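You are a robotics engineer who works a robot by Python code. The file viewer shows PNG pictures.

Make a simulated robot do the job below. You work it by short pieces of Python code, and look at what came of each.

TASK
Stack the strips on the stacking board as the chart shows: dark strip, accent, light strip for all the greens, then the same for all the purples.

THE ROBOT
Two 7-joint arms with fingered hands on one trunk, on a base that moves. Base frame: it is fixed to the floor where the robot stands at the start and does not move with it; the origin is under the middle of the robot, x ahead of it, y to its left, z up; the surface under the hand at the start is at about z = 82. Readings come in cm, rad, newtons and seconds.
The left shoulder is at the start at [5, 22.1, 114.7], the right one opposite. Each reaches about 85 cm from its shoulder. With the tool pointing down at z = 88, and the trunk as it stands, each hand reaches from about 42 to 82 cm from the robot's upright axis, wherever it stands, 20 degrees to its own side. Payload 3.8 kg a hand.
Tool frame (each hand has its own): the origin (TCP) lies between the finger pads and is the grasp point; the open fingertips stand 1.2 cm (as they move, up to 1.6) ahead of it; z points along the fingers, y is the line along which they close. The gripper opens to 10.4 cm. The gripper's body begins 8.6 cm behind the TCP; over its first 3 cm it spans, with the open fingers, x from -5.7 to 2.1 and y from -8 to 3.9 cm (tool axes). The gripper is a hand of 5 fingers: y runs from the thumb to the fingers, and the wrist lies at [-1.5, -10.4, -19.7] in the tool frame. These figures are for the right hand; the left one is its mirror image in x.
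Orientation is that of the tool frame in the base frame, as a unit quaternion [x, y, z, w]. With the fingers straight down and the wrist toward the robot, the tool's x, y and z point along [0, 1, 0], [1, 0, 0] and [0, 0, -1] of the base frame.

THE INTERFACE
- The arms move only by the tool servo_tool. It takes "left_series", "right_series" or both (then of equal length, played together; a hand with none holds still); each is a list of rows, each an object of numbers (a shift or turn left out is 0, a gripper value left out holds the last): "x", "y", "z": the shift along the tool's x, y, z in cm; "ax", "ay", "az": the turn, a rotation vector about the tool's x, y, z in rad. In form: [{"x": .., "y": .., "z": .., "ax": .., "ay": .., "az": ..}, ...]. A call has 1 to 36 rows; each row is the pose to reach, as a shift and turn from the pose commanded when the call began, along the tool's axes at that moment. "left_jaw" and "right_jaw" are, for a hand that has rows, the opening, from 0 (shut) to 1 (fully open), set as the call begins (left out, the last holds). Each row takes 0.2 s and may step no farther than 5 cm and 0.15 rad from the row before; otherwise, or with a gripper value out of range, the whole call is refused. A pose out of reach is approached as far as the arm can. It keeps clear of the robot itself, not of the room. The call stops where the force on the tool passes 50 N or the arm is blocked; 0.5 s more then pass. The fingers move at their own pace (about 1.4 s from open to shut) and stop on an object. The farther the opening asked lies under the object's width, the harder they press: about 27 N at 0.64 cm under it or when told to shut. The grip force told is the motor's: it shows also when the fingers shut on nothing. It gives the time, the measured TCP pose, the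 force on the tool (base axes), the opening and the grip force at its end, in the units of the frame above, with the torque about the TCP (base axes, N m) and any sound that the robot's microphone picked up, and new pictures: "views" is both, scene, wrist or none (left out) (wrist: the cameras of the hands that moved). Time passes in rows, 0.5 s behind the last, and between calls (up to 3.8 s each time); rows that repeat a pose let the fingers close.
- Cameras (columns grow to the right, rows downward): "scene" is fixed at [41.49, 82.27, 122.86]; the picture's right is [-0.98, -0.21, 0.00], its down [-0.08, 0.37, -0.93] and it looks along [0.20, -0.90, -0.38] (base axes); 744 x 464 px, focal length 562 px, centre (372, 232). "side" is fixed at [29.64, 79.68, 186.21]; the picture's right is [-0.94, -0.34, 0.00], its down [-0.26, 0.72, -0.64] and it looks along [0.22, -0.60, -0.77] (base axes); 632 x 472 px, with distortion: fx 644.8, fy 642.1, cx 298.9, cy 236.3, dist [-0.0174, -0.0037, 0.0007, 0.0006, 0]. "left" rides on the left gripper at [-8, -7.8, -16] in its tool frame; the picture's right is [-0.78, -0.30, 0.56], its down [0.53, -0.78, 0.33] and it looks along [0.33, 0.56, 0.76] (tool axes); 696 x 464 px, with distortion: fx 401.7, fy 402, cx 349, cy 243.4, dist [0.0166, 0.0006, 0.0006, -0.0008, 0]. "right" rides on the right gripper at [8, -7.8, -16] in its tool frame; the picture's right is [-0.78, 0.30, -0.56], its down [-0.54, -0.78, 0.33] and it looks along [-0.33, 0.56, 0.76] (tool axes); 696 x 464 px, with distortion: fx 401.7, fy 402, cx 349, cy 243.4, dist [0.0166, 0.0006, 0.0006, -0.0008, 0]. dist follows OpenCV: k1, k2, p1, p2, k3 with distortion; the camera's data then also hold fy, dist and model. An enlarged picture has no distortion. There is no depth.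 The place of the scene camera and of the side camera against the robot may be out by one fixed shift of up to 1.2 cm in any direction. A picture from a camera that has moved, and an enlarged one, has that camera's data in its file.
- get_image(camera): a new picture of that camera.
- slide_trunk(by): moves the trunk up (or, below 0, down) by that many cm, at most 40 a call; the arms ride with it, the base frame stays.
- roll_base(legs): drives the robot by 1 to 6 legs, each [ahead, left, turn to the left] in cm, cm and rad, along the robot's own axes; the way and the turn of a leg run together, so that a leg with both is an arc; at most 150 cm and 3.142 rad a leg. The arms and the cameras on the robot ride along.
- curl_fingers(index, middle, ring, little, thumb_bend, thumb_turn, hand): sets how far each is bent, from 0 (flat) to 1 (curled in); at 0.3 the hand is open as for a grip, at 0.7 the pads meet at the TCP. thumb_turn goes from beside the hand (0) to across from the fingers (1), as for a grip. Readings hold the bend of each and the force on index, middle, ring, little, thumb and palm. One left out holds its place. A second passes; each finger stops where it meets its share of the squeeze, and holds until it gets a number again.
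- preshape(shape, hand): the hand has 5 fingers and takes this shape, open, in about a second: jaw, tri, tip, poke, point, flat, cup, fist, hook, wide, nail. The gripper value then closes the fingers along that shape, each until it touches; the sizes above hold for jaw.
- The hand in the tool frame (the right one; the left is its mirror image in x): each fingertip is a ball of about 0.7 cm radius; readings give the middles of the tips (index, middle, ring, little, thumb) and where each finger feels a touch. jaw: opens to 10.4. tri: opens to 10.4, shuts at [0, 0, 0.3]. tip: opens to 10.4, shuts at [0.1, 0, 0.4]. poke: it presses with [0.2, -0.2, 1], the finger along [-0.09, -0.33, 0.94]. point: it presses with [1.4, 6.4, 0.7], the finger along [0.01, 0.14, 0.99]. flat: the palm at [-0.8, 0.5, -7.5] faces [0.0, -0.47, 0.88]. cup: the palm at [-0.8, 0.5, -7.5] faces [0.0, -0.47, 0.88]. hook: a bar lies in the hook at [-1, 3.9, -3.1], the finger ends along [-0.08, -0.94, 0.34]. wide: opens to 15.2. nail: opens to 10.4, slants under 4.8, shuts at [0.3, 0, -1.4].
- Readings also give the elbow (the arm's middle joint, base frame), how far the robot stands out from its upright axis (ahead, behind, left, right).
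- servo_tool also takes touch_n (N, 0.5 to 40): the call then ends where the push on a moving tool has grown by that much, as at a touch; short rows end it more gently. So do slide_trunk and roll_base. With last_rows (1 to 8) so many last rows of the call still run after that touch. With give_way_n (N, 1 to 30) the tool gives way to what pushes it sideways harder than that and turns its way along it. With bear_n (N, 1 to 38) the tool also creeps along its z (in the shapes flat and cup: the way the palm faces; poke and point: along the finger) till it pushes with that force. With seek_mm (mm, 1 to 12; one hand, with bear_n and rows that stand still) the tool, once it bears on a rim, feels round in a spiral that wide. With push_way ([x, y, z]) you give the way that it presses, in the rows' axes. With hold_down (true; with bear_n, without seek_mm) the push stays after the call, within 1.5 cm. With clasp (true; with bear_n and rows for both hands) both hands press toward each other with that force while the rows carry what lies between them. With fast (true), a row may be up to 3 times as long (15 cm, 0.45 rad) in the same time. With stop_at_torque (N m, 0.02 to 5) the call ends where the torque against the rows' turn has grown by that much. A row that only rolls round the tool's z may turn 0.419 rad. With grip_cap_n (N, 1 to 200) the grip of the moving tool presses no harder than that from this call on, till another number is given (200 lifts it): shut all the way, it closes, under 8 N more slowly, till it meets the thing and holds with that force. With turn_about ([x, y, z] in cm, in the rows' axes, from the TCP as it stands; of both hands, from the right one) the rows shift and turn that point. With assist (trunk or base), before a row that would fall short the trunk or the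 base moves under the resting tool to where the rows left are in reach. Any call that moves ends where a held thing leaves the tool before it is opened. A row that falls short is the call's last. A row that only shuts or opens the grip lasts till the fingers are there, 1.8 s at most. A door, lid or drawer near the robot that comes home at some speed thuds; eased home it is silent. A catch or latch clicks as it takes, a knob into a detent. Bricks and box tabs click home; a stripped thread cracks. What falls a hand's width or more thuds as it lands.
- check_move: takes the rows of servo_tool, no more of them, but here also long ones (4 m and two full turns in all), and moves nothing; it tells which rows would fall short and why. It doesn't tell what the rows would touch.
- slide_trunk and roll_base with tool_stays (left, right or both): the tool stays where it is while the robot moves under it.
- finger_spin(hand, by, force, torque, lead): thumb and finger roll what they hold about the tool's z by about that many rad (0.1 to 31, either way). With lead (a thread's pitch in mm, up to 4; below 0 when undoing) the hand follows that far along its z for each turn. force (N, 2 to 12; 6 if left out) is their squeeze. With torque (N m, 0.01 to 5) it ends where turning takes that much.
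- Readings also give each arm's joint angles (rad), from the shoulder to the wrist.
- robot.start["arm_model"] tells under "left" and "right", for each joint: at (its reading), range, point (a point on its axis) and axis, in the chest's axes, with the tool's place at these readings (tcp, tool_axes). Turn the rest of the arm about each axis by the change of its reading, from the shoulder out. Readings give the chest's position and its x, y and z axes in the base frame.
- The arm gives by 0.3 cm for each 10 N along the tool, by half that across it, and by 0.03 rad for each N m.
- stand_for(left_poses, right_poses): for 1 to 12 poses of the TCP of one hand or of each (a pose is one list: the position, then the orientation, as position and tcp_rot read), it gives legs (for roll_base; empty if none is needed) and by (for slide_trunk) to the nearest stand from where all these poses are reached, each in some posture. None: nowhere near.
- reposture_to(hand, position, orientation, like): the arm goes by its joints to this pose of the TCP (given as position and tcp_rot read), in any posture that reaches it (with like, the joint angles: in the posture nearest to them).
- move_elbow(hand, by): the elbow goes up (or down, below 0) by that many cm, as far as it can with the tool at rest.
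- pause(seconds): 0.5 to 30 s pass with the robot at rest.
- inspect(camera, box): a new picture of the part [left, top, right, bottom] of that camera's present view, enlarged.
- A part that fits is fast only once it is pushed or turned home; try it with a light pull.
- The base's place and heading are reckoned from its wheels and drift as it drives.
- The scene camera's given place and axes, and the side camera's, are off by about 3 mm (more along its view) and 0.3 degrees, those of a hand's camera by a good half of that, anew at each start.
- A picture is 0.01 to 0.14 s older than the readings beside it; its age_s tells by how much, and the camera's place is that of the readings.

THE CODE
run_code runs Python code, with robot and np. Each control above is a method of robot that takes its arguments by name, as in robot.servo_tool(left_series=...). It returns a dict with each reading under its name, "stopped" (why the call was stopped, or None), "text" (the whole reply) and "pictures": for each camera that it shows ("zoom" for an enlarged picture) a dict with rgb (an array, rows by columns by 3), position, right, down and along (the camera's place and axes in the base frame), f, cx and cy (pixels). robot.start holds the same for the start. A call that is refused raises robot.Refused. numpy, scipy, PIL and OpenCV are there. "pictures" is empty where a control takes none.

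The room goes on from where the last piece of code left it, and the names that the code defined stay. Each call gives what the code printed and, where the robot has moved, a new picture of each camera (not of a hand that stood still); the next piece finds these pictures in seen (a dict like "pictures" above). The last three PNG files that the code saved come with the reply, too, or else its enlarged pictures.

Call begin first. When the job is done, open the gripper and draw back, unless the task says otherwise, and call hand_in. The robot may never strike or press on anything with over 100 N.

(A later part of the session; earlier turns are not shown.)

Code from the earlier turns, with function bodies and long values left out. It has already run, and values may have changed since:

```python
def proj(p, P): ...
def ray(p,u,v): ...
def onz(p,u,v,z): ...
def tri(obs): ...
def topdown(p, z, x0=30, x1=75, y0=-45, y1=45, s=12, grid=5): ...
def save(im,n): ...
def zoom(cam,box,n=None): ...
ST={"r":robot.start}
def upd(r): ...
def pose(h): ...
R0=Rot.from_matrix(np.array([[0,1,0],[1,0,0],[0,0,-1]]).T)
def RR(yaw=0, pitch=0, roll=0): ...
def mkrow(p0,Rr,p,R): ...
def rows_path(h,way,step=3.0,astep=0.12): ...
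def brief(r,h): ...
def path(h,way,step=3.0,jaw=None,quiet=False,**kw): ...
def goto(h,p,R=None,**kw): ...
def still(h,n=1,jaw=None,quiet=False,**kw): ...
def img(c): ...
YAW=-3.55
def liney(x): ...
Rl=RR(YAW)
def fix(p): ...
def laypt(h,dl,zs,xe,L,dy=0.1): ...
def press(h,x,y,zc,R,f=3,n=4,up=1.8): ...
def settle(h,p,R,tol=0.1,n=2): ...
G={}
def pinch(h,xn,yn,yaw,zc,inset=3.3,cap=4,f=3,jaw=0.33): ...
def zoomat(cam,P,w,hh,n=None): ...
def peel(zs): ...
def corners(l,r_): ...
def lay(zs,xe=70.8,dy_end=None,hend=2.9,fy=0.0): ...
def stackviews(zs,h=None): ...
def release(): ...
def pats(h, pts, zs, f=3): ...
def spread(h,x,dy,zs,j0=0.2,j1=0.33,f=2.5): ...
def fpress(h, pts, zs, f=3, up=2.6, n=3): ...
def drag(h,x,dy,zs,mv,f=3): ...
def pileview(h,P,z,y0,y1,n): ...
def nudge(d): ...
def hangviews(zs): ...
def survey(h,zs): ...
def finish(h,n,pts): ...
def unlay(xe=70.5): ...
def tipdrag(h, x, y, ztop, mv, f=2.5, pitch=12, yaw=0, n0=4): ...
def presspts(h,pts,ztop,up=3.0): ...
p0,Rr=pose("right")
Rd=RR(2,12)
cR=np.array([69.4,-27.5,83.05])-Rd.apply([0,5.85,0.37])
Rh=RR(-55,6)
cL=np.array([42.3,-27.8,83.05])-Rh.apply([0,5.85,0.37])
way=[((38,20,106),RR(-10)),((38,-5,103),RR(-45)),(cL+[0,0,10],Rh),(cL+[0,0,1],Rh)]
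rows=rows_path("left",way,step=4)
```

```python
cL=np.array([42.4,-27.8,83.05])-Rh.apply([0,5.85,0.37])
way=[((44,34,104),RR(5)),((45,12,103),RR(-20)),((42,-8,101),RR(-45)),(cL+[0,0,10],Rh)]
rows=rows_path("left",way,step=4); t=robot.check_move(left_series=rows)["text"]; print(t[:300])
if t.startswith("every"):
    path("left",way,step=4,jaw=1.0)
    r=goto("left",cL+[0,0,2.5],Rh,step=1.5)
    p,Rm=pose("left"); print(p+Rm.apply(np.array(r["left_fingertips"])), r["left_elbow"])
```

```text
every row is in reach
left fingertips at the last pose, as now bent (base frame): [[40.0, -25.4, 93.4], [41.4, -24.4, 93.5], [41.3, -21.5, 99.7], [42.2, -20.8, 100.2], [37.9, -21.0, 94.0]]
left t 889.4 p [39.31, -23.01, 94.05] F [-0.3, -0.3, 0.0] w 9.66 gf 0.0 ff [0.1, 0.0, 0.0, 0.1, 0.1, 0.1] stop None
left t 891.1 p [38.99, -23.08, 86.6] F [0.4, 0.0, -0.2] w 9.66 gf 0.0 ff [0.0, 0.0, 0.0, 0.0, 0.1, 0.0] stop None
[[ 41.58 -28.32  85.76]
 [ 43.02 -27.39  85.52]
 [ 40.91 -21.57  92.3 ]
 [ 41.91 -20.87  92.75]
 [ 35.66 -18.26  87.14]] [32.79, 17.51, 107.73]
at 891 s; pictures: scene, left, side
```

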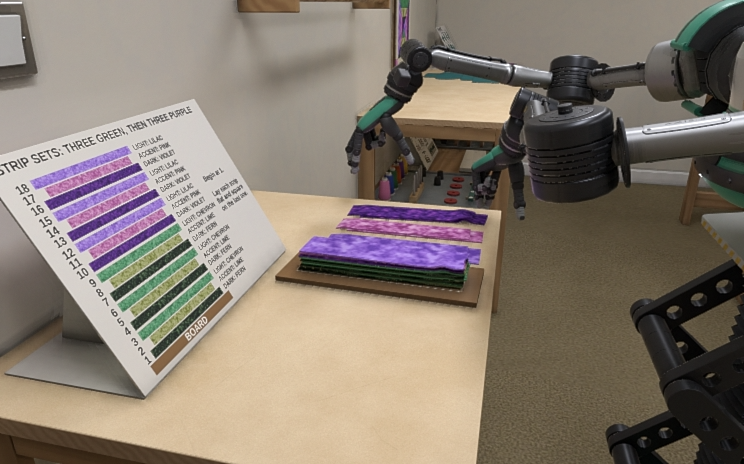

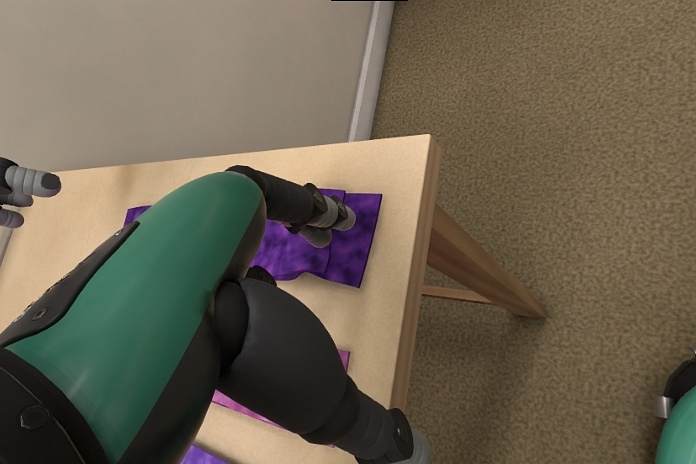

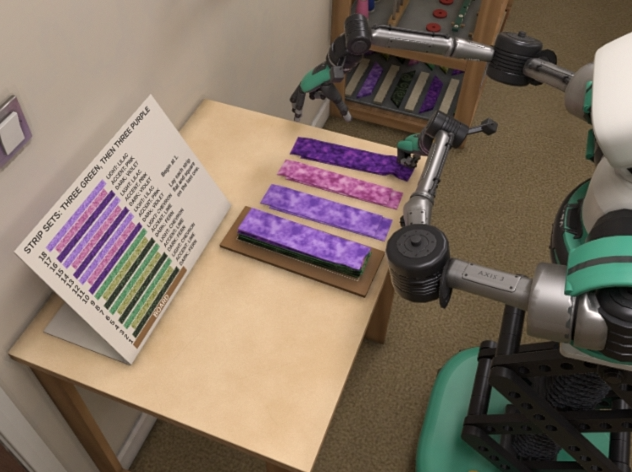

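```python
goto("left",cL+[0.15,0,0.25],Rh,step=0.4)
r=still("left",7,bear_n=3,hold_down=True)
tipdrag("right",69.4,-27.5,82.3,(7.0,0.0),f=2,yaw=2,n0=6)
brief(ST["r"],"left")
p,_=pose("left"); goto("left",p+[0,0,8],Rh,step=1.5)
zoomat("scene",(58,-27,84),220,120,"a.png")
```

```text
left t 894.6 p [39.53, -23.03, 84.25] F [0.1, -0.2, 0.5] w 9.66 gf 0.0 ff [0.1, 0.0, 0.0, 0.0, 0.0, 0.1] stop None
left t 896.3 p [39.43, -23.04, 83.83] F [0.9, 0.1, 4.3] w 9.68 gf 0.0 ff [0.1, 0.0, 0.0, 0.0, 0.0, 0.1] stop None
right t 900.9 p [63.93, -27.89, 84.59] F [-0.2, -0.7, 1.5] w 9.84 gf 0.0 ff [0.1, 0.0, 0.1, 0.1, 0.0, 0.0] stop None
right t 906.9 p [70.91, -27.9, 84.56] F [0.2, 0.1, 2.7] w 9.84 gf 0.0 ff [0.1, 0.0, 0.0, 0.0, 0.1, 0.0] stop None
tips [[ 76.46 -26.86  83.09]
 [ 76.6  -28.48  82.86]
 [ 65.01 -28.1   85.76]]
left t 908.0 p [39.45, -23.0, 83.87] F [-0.4, 1.0, 4.3] w 9.68 gf 0.0 ff [0.0, 0.0, 0.0, 0.0, 0.1, 0.1] stop None
left t 909.7 p [39.41, -22.88, 91.97] F [0.0, 1.2, 0.3] w 9.65 gf 0.2 ff [0.0, 0.1, 0.0, 0.0, 0.0, 0.1] stop None
at 910 s; pictures: scene, right, left, side, a.png
```

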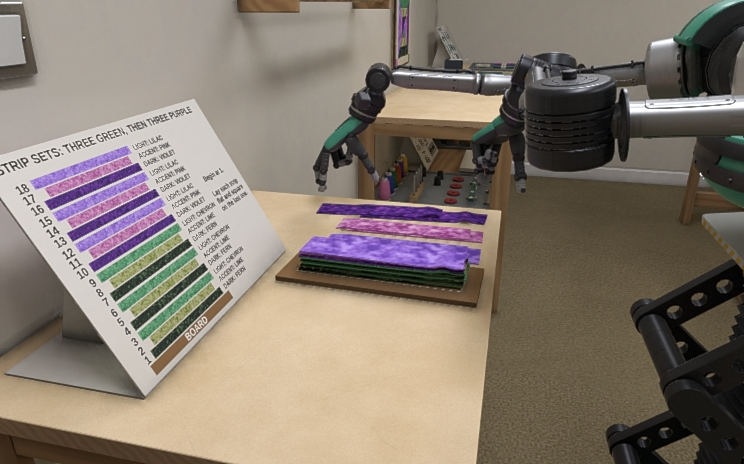

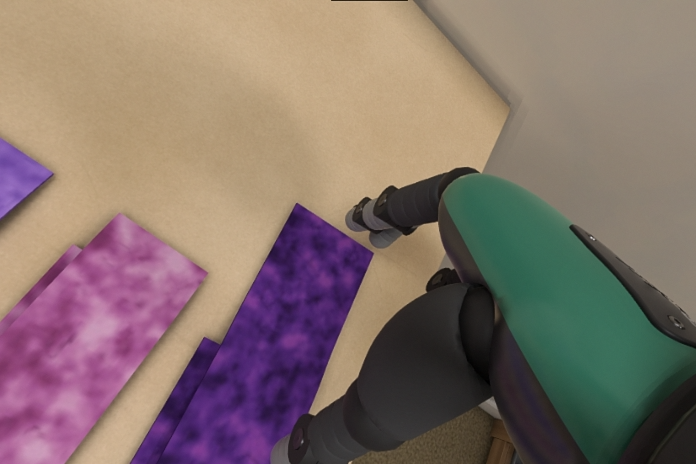

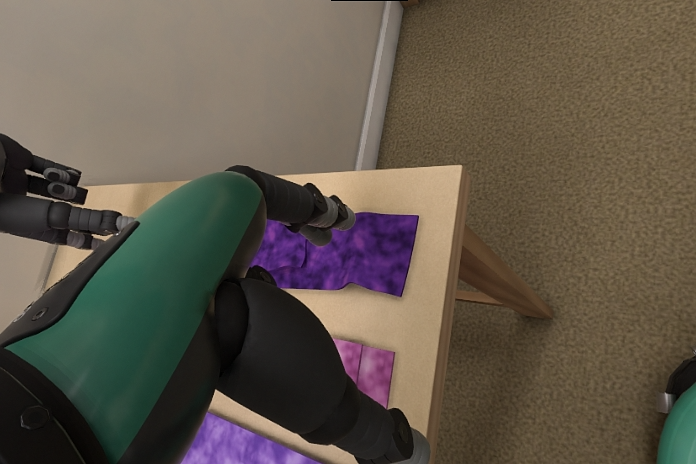

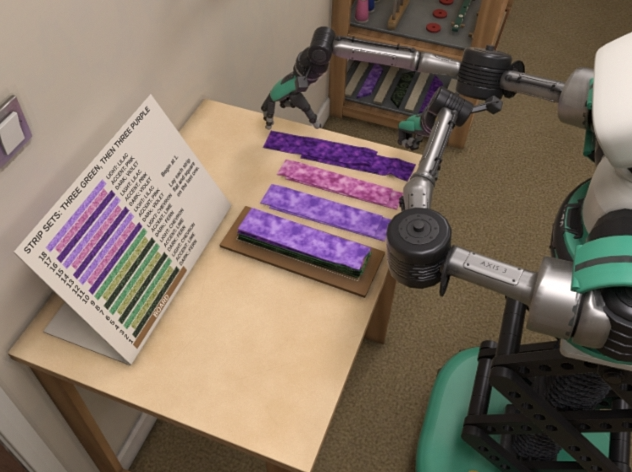

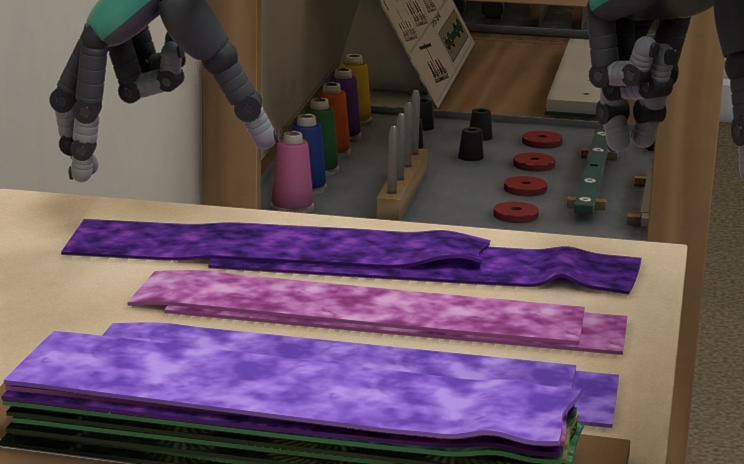

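```python
path("left",[((42,-8,102),RR(-45)),((45,12,104),RR(-20)),((44,34,106),RR(5)),((32,44,106),RR(25))],step=4)
goto("right",(62,-28,96),R0,quiet=True)
zc=pileview("right",(49,-30,101),82.5,-38,-12,"c.png")
save(topdown(zc,82.5,40,80,-38,-12,s=20),"c.png")
```

```text
left t 916.5 p [32.02, 43.88, 105.82] F [0.4, -0.1, -0.8] w 9.65 gf 0.0 ff [0.0, 0.1, 0.0, 0.0, 0.0, 0.0] stop None
at 920 s; pictures: scene, right, left, side, c.png
```

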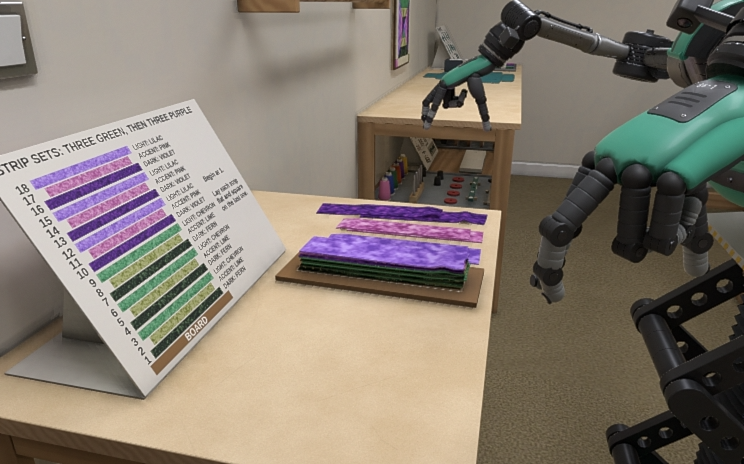

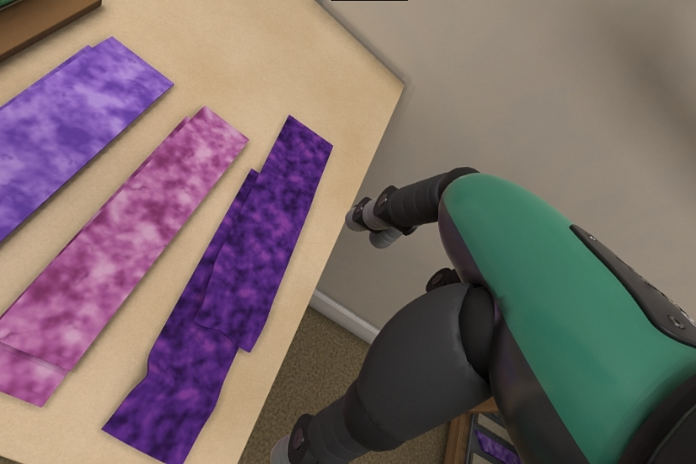

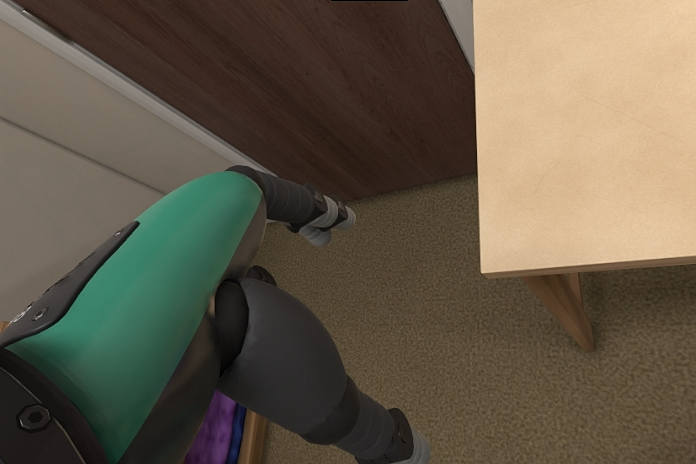

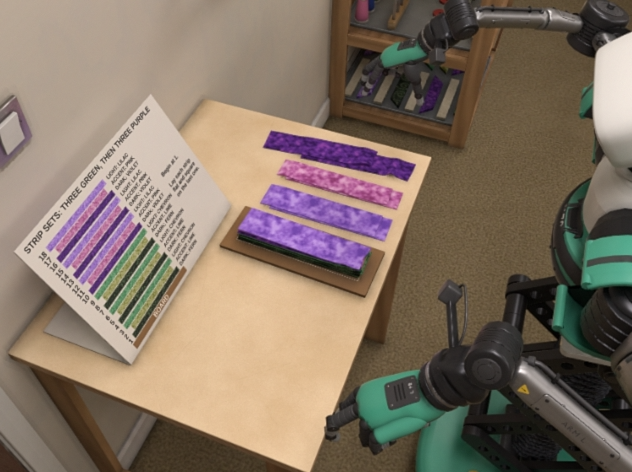

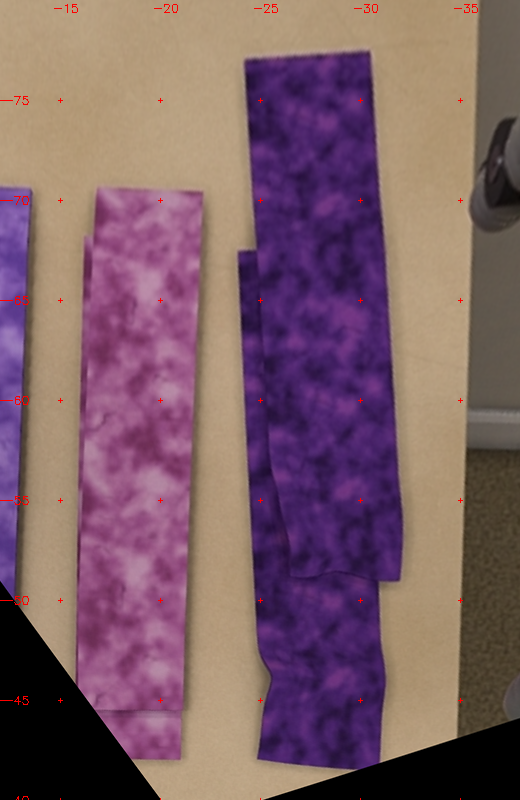

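```python
pinch("right",51.05,-29.0,3.6,83.63,inset=3.2,cap=3,f=1.5)
zoomat("scene",(55,-28,86),160,100,"a.png")
```

```text
right t 927.9 p [54.08, -28.66, 83.77] F [-0.9, 0.4, 1.6] w 3.45 gf 0.1 ff [0.0, 0.0, 0.1, 0.0, 0.0, 0.0] stop None
right t 930.4 p [54.1, -28.64, 83.81] F [1.1, -0.1, 2.0] w 0.0 gf 3.4 ff [0.1, 0.0, 0.0, 0.1, 0.1, 0.1] stop None
inset 3.07 dy 0.17 [[0.82, 0.15, 0.43], [-0.87, 0.34, 0.37], [-2.55, -0.66, -5.9], [-3.6, -0.84, -6.5], [-0.1, -1.37, 0.33]]
right t 932.3 p [54.71, -28.57, 87.79] F [-0.2, 0.3, -0.4] w 0.0 gf 2.6 ff [0.0, 0.0, 0.1, 0.1, 0.0, 0.0] stop None
at 932 s; pictures: scene, right, side, a.png
```

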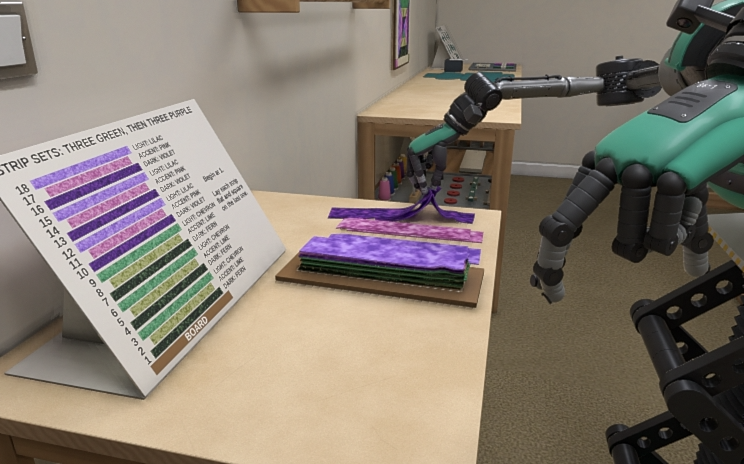

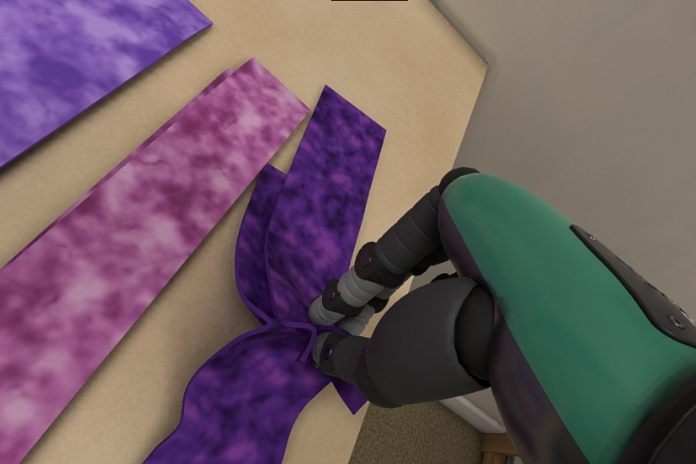

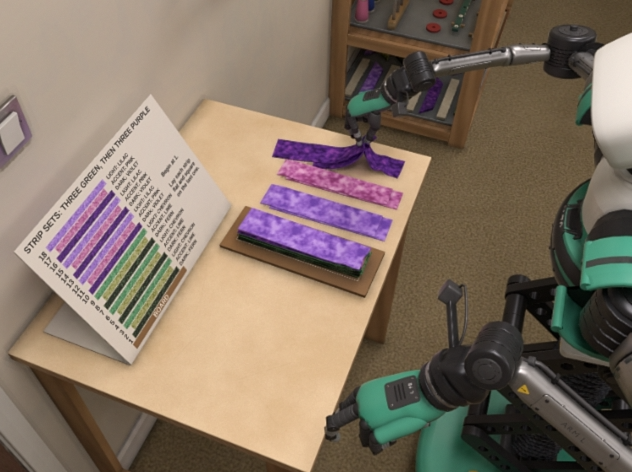

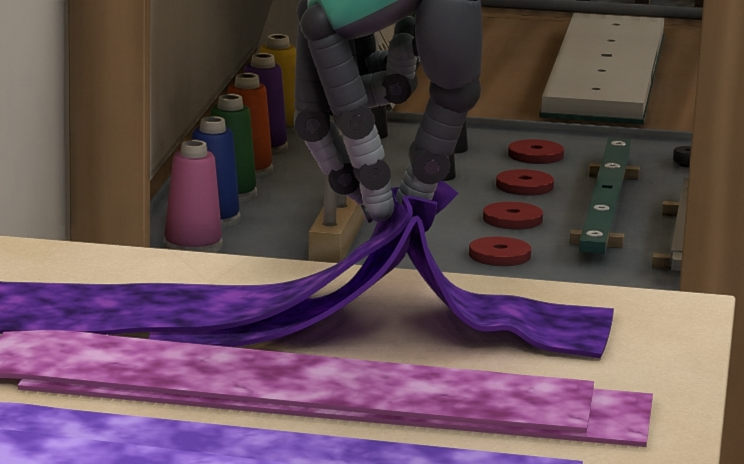

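```python
nudge((-0.5,0,-2.6))
release()
zoomat("scene",(56,-28,85),170,100,"a.png")
zc=pileview("right",(47,-30,101),82.5,-38,-12,"c.png")
save(topdown(zc,82.5,40,80,-38,-12,s=20),"c.png")
```

```text
right t 937.5 p [54.1, -28.69, 85.16] F [0.9, -0.1, 1.2] w 0.0 gf 3.0 ff [0.0, 0.0, 0.0, 0.0, 0.0, 0.0] stop None
right t 939.5 p [54.08, -28.69, 85.15] F [0.0, 0.3, -0.4] w 3.63 gf 0.0 ff [0.0, 0.0, 0.0, 0.1, 0.0, 0.1] stop None
at 943 s; pictures: scene, right, side, a.png, c.png
```

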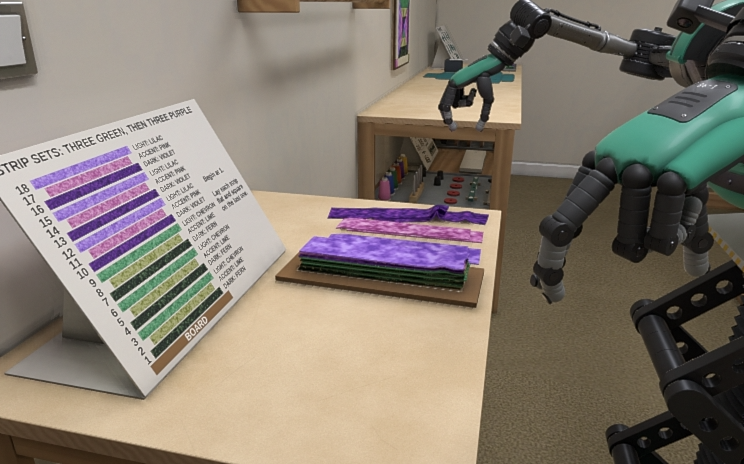

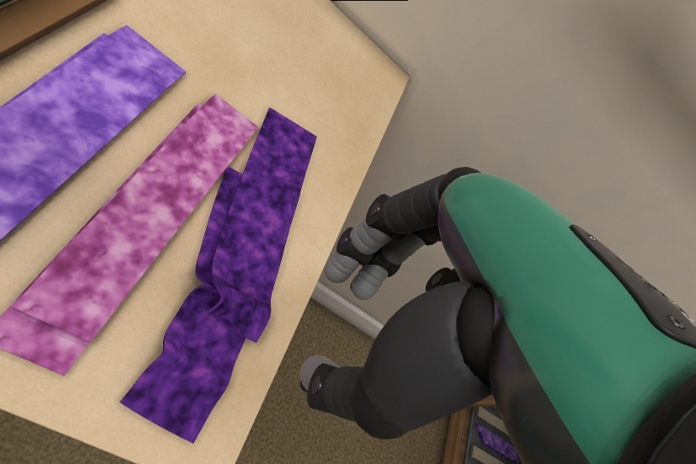

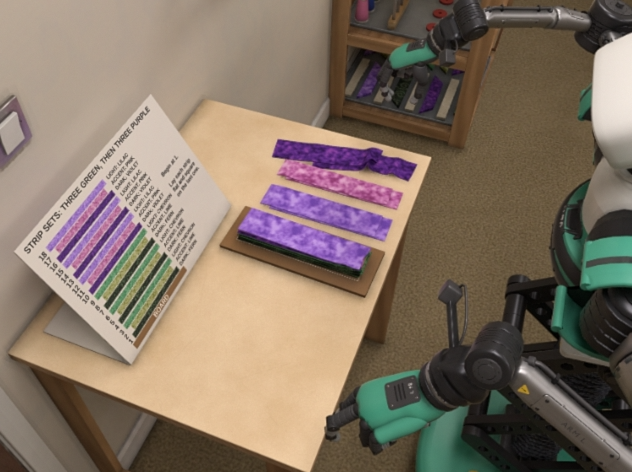

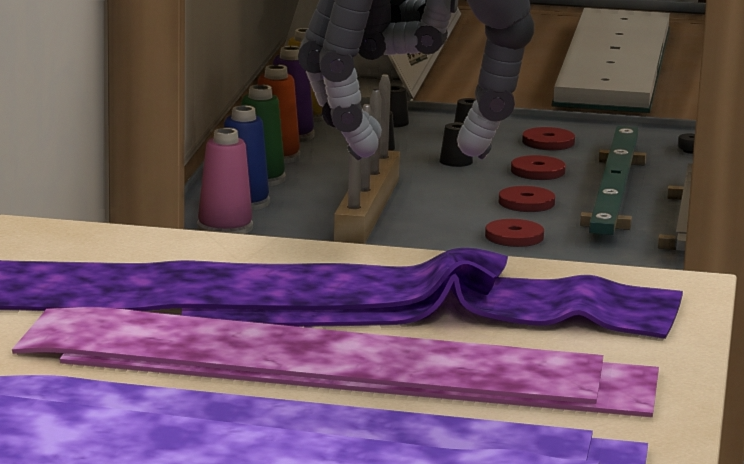

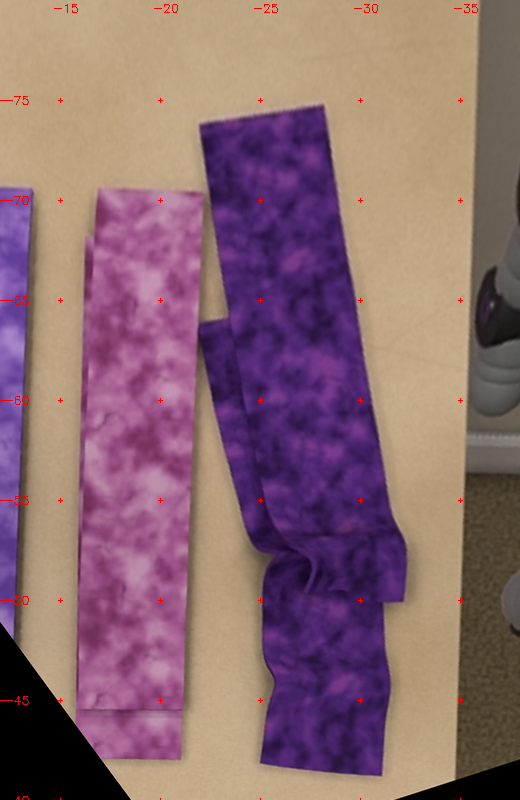

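```python
goto("right",(46,-28,94),Rl,jaw=1.0,quiet=True)
def presspts(h,pts,ztop,up=3.0,pitch=7):
    # finger row, pitched so that the thumb stays clear of whatever lies behind
    R=RR(YAW,pitch); first=True
    for x,y in pts:
        c=np.array([x,y,ztop+0.75])-R.apply([0,5.85,0.37])
        if first: goto(h,c+[0,0,up+2],R,jaw=1.0,quiet=True); still(h,1,jaw=1.0,quiet=True); first=False
        path(h,[(c+[0,0,up],R,2),(c+[0,0,0.25],R,0.5)],quiet=True)
        r=still(h,5,bear_n=3)
        p,_=pose(h); goto(h,(p[0],p[1],c[2]+up),R,step=1,quiet=True)
presspts("right",[(51.9,-28.3),(51.7,-26.2),(51.9,-30.3),(50.2,-27.5),(50.2,-30.0)],82.5,up=3.2)
zoomat("scene",(54,-28,84),130,82,"a.png")
zc=pileview("right",(47,-30,101),82.4,-38,-12,"c.png")
save(topdown(zc,82.4,38,80,-38,-12,s=20),"c.png")
```

```text
right t 950.3 p [46.15, -27.83, 84.23] F [0.4, -0.7, 3.5] w 9.59 gf 0.1 ff [0.1, 0.0, 0.0, 0.0, 0.0, 0.0] stop None
right t 954.7 p [46.09, -25.84, 84.21] F [-0.4, -0.7, 2.9] w 9.55 gf 0.0 ff [0.0, 0.0, 0.1, 0.0, 0.0, 0.0] stop None
right t 959.2 p [46.23, -29.84, 84.15] F [-0.4, 1.1, 2.6] w 9.55 gf 0.1 ff [0.0, 0.0, 0.1, 0.1, 0.0, 0.0] stop None
right t 963.5 p [44.62, -27.1, 84.14] F [-1.3, -0.2, 3.0] w 9.54 gf 0.0 ff [0.0, 0.1, 0.1, 0.0, 0.0, 0.1] stop None
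right t 968.2 p [44.54, -29.89, 84.06] F [-0.3, -0.1, 2.9] w 9.62 gf 0.1 ff [0.1, 0.1, 0.0, 0.1, 0.0, 0.0] stop None
at 972 s; pictures: scene, right, side, a.png, c.png
```

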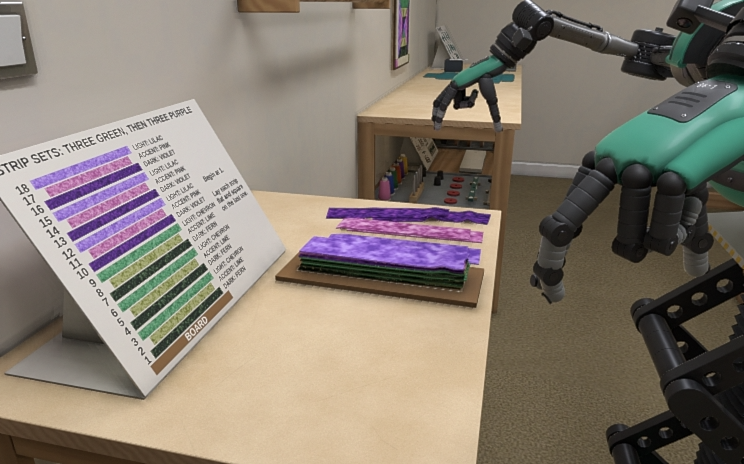

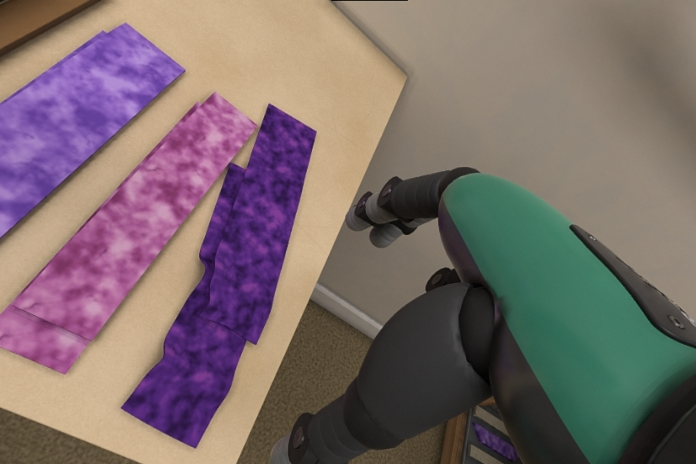

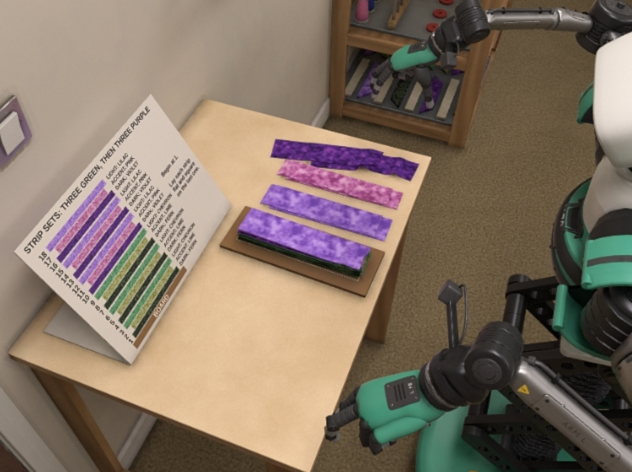

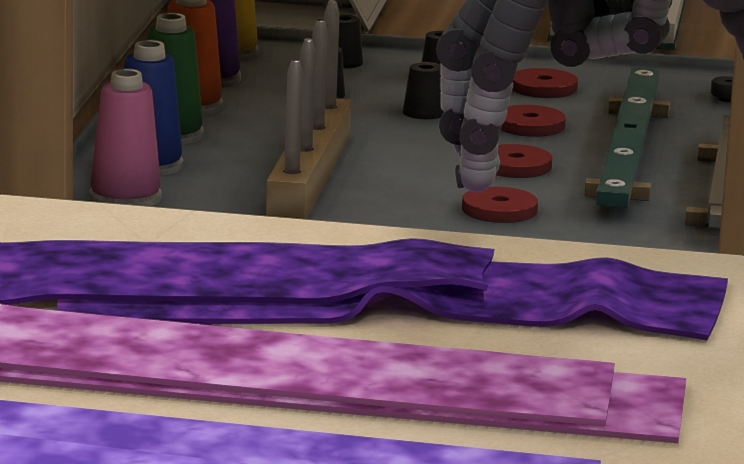

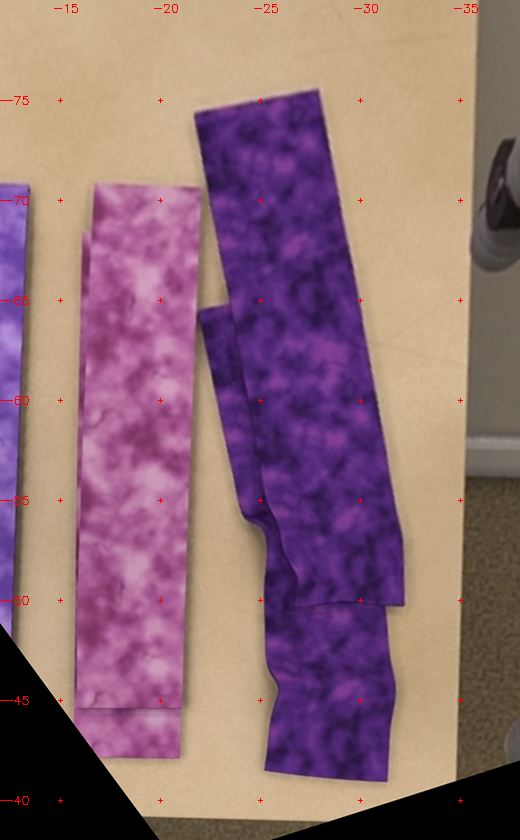

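```python
p0,Rr=pose("right")
for P in [(45,2.7,113),(44,2.7,110),(66,1.4,90)]:
    print(P,robot.check_move(right_series=[mkrow(p0,Rr,P,Rl)])["text"][:150])
goto("right",(62,-27,95),RR(10),jaw=0.33,quiet=True)
pinch("right",74.9,-24.85,10.3,83.4,inset=-3.2,cap=3,f=2.5)
zoomat("scene",(64,-26,86),180,112,"a.png")
```

```text
(45, 2.7, 113) every row is in reach
right fingertips at the last pose, as now bent (base frame): [[51.0, 3.1, 112.8], [51.1, 1.3, 112.6], [44.3, 0.1, 118.6], [44.1,
(44, 2.7, 110) every row is in reach
right fingertips at the last pose, as now bent (base frame): [[50.0, 3.1, 109.8], [50.1, 1.3, 109.6], [43.3, 0.1, 115.6], [43.1,
(66, 1.4, 90) every row is in reach
right fingertips at the last pose, as now bent (base frame): [[72.0, 1.8, 89.8], [72.1, 0.0, 89.6], [65.3, -1.2, 95.6], [65.1, -
right t 980.6 p [71.88, -25.51, 83.36] F [0.1, -0.8, 2.9] w 3.47 gf 0.1 ff [0.0, 0.1, 0.0, 0.0, 0.0, 0.0] stop None
right t 983.1 p [71.61, -25.58, 83.55] F [1.6, 1.0, 2.8] w 0.0 gf 2.6 ff [0.0, 0.0, 0.1, 0.0, 0.0, 0.1] stop None
inset -3.37 dy -0.13 [[1.03, 0.37, 0.31], [-0.85, 0.51, 0.51], [-2.53, -0.7, -6.07], [-3.58, -0.8, -6.42], [0.02, -1.04, 0.38]]
right t 984.9 p [72.23, -25.4, 87.29] F [0.1, 0.4, 0.5] w 0.0 gf 3.5 ff [0.1, 0.0, 0.0, 0.0, 0.0, 0.0] stop None
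at 985 s; pictures: scene, right, side, a.png
```

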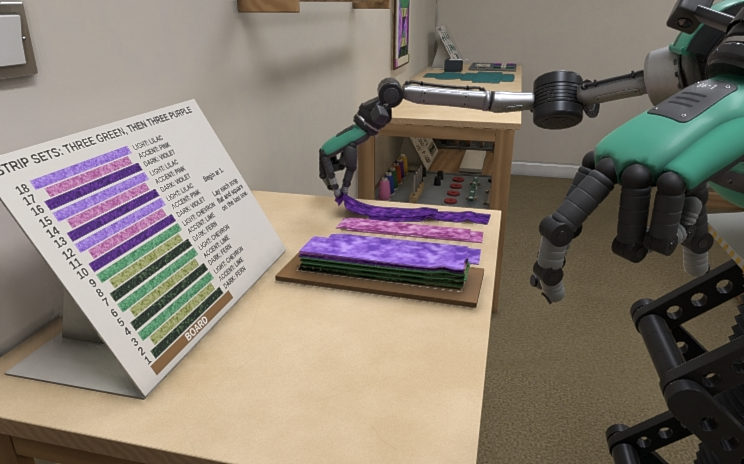

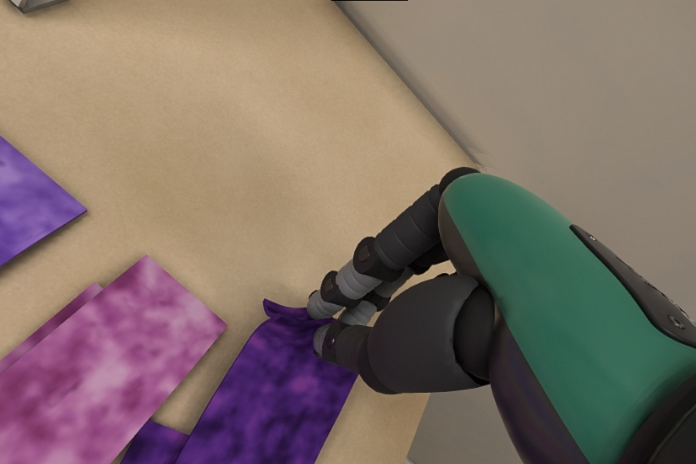

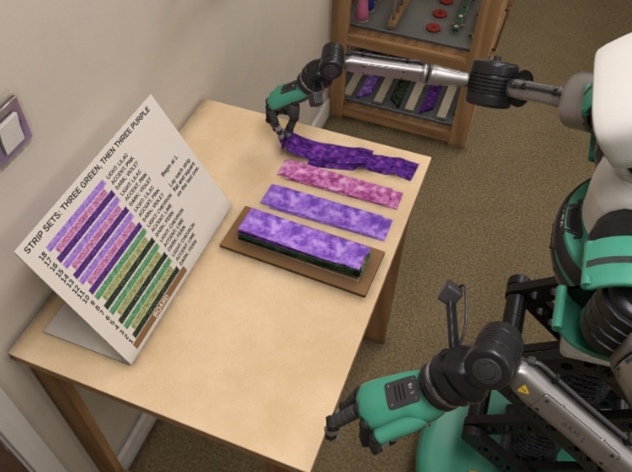

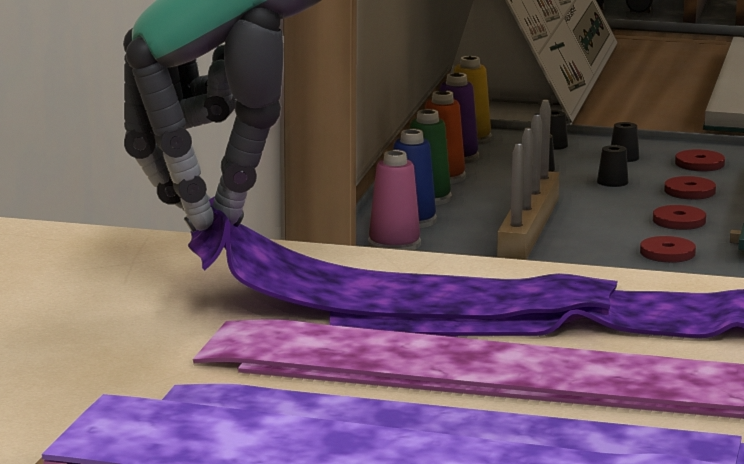

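```python
ZS=86.6
R=G["R"]; d=np.append(G["d"],0); p=G["p"]
path("right",[(p-d*3.3+[0,0,8],R),(p-d*10+[0,0,16],R),(p-d*16+[0,0,23],R),(p-d*18+[0,0,29.5],R)],step=1.3,quiet=True)
path("right",[((45.5,liney(45.5)+G["dy"],ZS+26.3),Rl)],step=1.3); upd(robot.pause(seconds=5))
def hangviews2(zs):
    Z={}
    Z["a"]=fix(zoomat("scene",(46.5,2.7,zs+2),130,85,"a.png"))
    Z["b"]=fix(zoomat("side",(46.5,2.7,zs+2),110,82,"b.png"))
    Z["c"]=zoom("right",[110,290,310,424],"c.png")
    return Z
Z=hangviews2(ZS)
```

```text
right t 998.5 p [45.45, 2.43, 112.67] F [-0.5, 0.8, -0.9] w 0.0 gf 2.7 ff [0.1, 0.0, 0.0, 0.1, 0.1, 0.1] stop None
at 1004 s; pictures: scene, right, side, a.png, b.png, c.png
```

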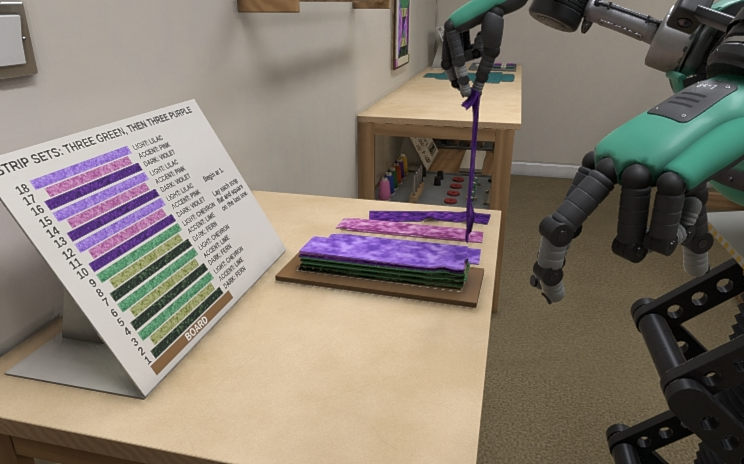

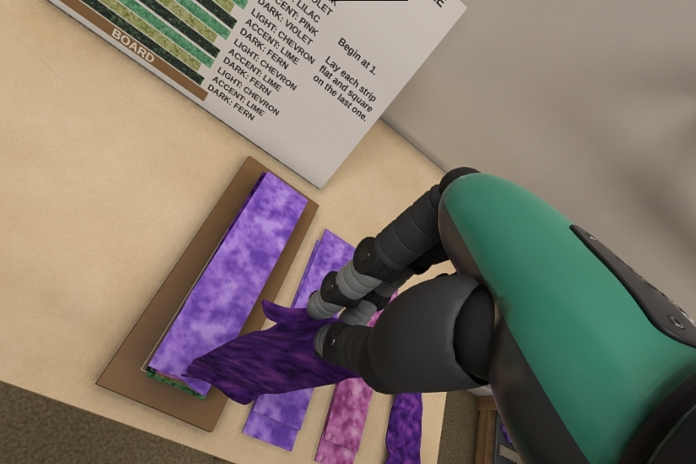

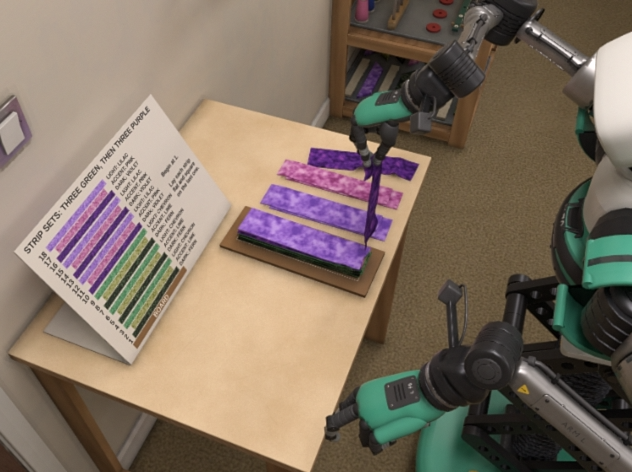

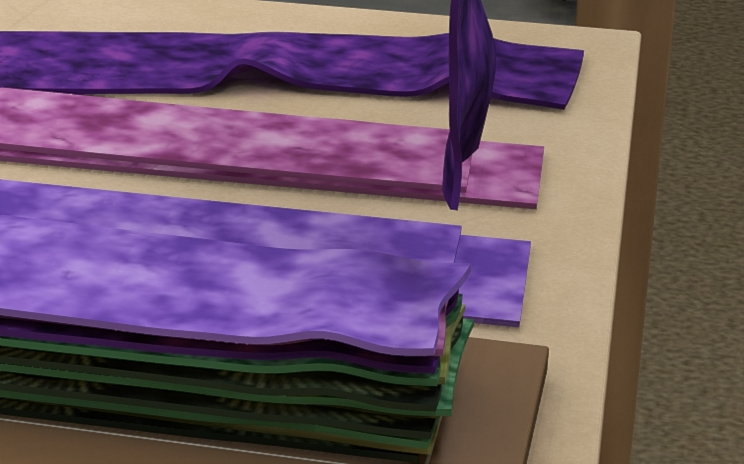

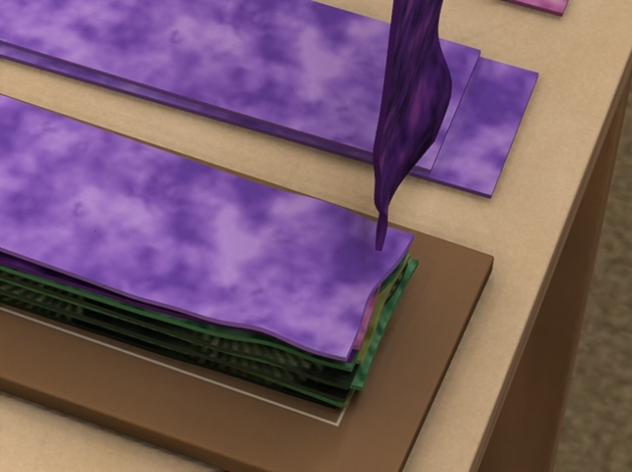

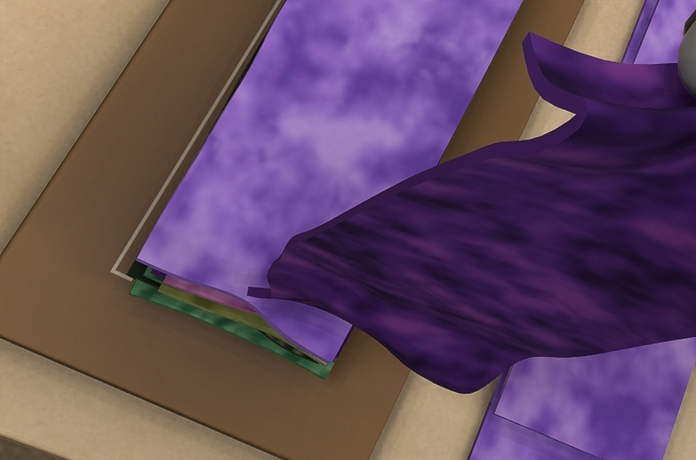

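```python
print(tri([(Z["a"],453,209),(Z["b"],380,250),(Z["c"],248,292)]))
print(tri([(Z["a"],495,65),(Z["b"],451,88),(Z["c"],470,393)]))
print(tri([(Z["a"],436,350),(Z["b"],350,356),(Z["c"],137,260)]))
print(tri([(Z["a"],470,265),(Z["b"],413,235),(Z["c"],335,363)]))
print(pose("right")[0])
zl=img("left")
```

```text
(array([44.28,  3.81, 90.14]), [array([ 5.2, -2.3]), array([-4.4,  3.7]), array([4.3, 0.3])])
(array([43.62, -1.93, 92.32]), [array([ 3.1, -2.9]), array([-3.6,  5.4]), array([5.1, 1.2])])
(array([44.43,  6.17, 87.03]), [array([ 4. , -4.7]), array([-5.8,  5.8]), array([4.3, 3.5])])
(array([43.86,  0.22, 86.9 ]), [array([ 3.2, -2.1]), array([-3.7,  3.3]), array([2.9, 1.3])])
[ 45.43   2.45 112.66]
at 1006 s; pictures: none, as the robot has not moved
```

```python
G["off"]=np.array([-1.3,-1.45,-22.75]); G["L"]=L=21.95; zs=86.85; G["zs"]=zs
def wpr(hh,dl,st,xn=43.9,fy=0.3,dy1=0.2):
    off=G["off"]; L=G["L"]; s=np.clip((L-hh)/(L-3.5),0,1)
    x=xn+(L-hh+dl); y=liney(x)+(-off[1]+fy)*(1-s)+dy1*s
    return (np.array([x-off[0]*(1-s),y,G["zs"]+hh+0.8]),Rl,st)
goto("right",wpr(L+1.5,0.5,1)[0],Rl,step=0.5); upd(robot.pause(seconds=2))
path("right",[wpr(L-0.4,-1.4,0.5),wpr(L-0.6,1.0,0.4),wpr(L-1.3,2.0,0.5),wpr(L-3,2.3,0.6),wpr(15,2.4,0.8)])
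zoomat("scene",(49,2.7,89),150,100,"a.png"); zoomat("side",(48,2.7,88),110,82,"b.png")
save(topdown(img("right"),87.1,40,76,-10,14,s=22),"c.png")
```

```text
right t 1009.6 p [44.42, 4.64, 111.19] F [-0.5, -0.9, -0.9] w 0.0 gf 2.8 ff [0.1, 0.0, 0.0, 0.2, 0.0, 0.0] stop None
right t 1017.6 p [54.01, 3.27, 102.51] F [1.2, 0.0, 0.0] w 0.0 gf 3.2 ff [0.0, 0.0, 0.0, 0.1, 0.0, 0.1] stop None
at 1018 s; pictures: scene, right, side, a.png, b.png, c.png
```

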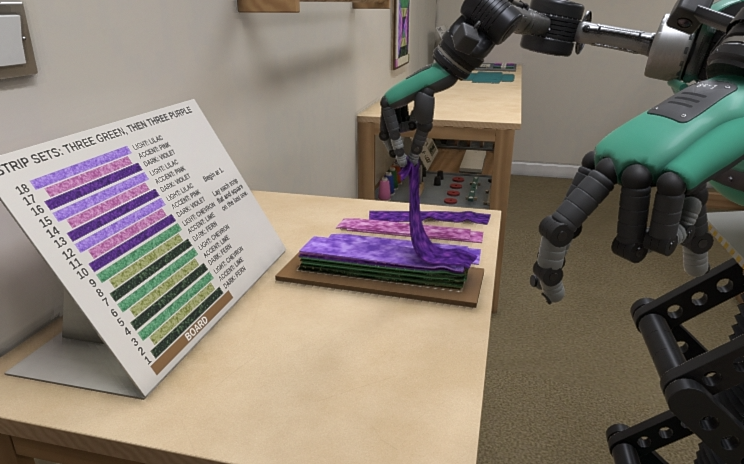

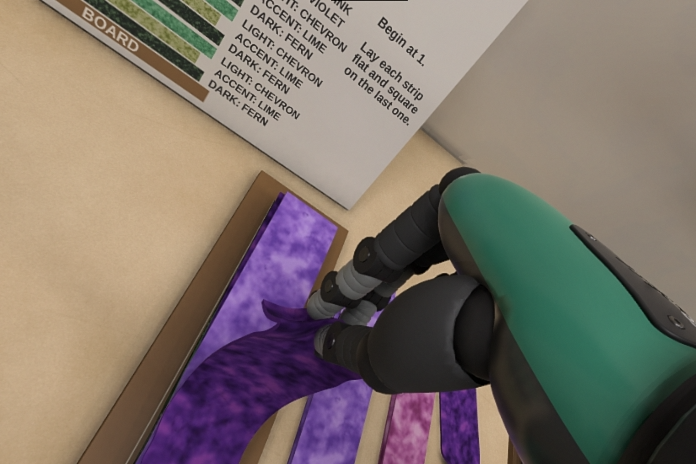

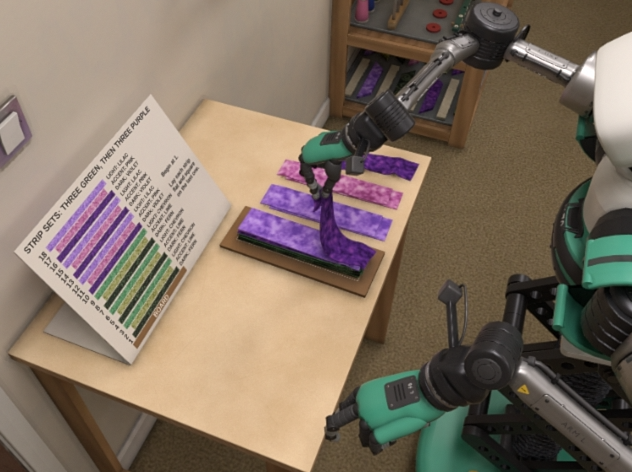

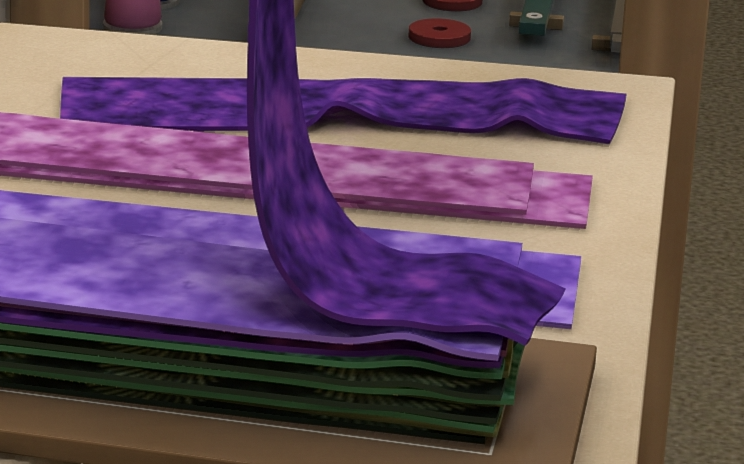

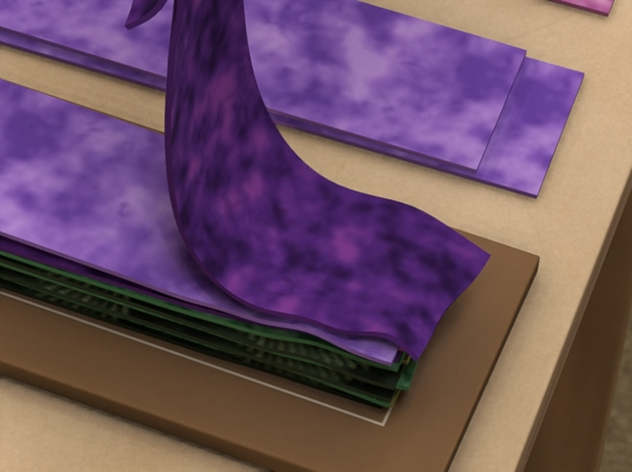

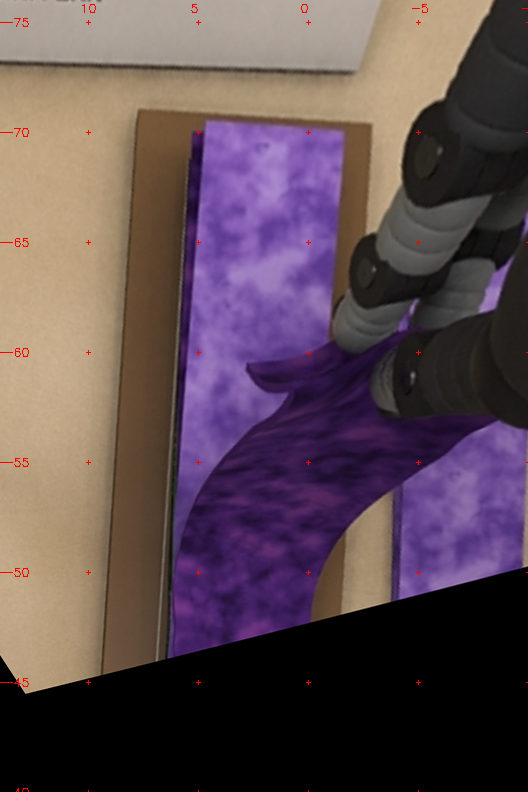

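```python
path("right",[wpr(10,2.2,1.0),wpr(6,1.8,1.0),wpr(4.3,1.4,1.0),wpr(3.5,1.2,0.7)])
def revviews():
    Z={}
    Z["a"]=fix(zoomat("scene",(57,2,87),220,130,"a.png")); Z["b"]=fix(zoomat("side",(57,2,87),190,140,"b.png"))
    save(topdown(Z["b"],87.1,40,76,-10,14,s=22),"c.png"); return Z
Z=revviews()
```

```text
right t 1024.4 p [63.32, 1.5, 91.17] F [-0.2, -0.6, -0.7] w 0.0 gf 3.5 ff [0.1, 0.1, 0.0, 0.0, 0.0, 0.1] stop None
at 1025 s; pictures: scene, right, side, a.png, b.png, c.png
```

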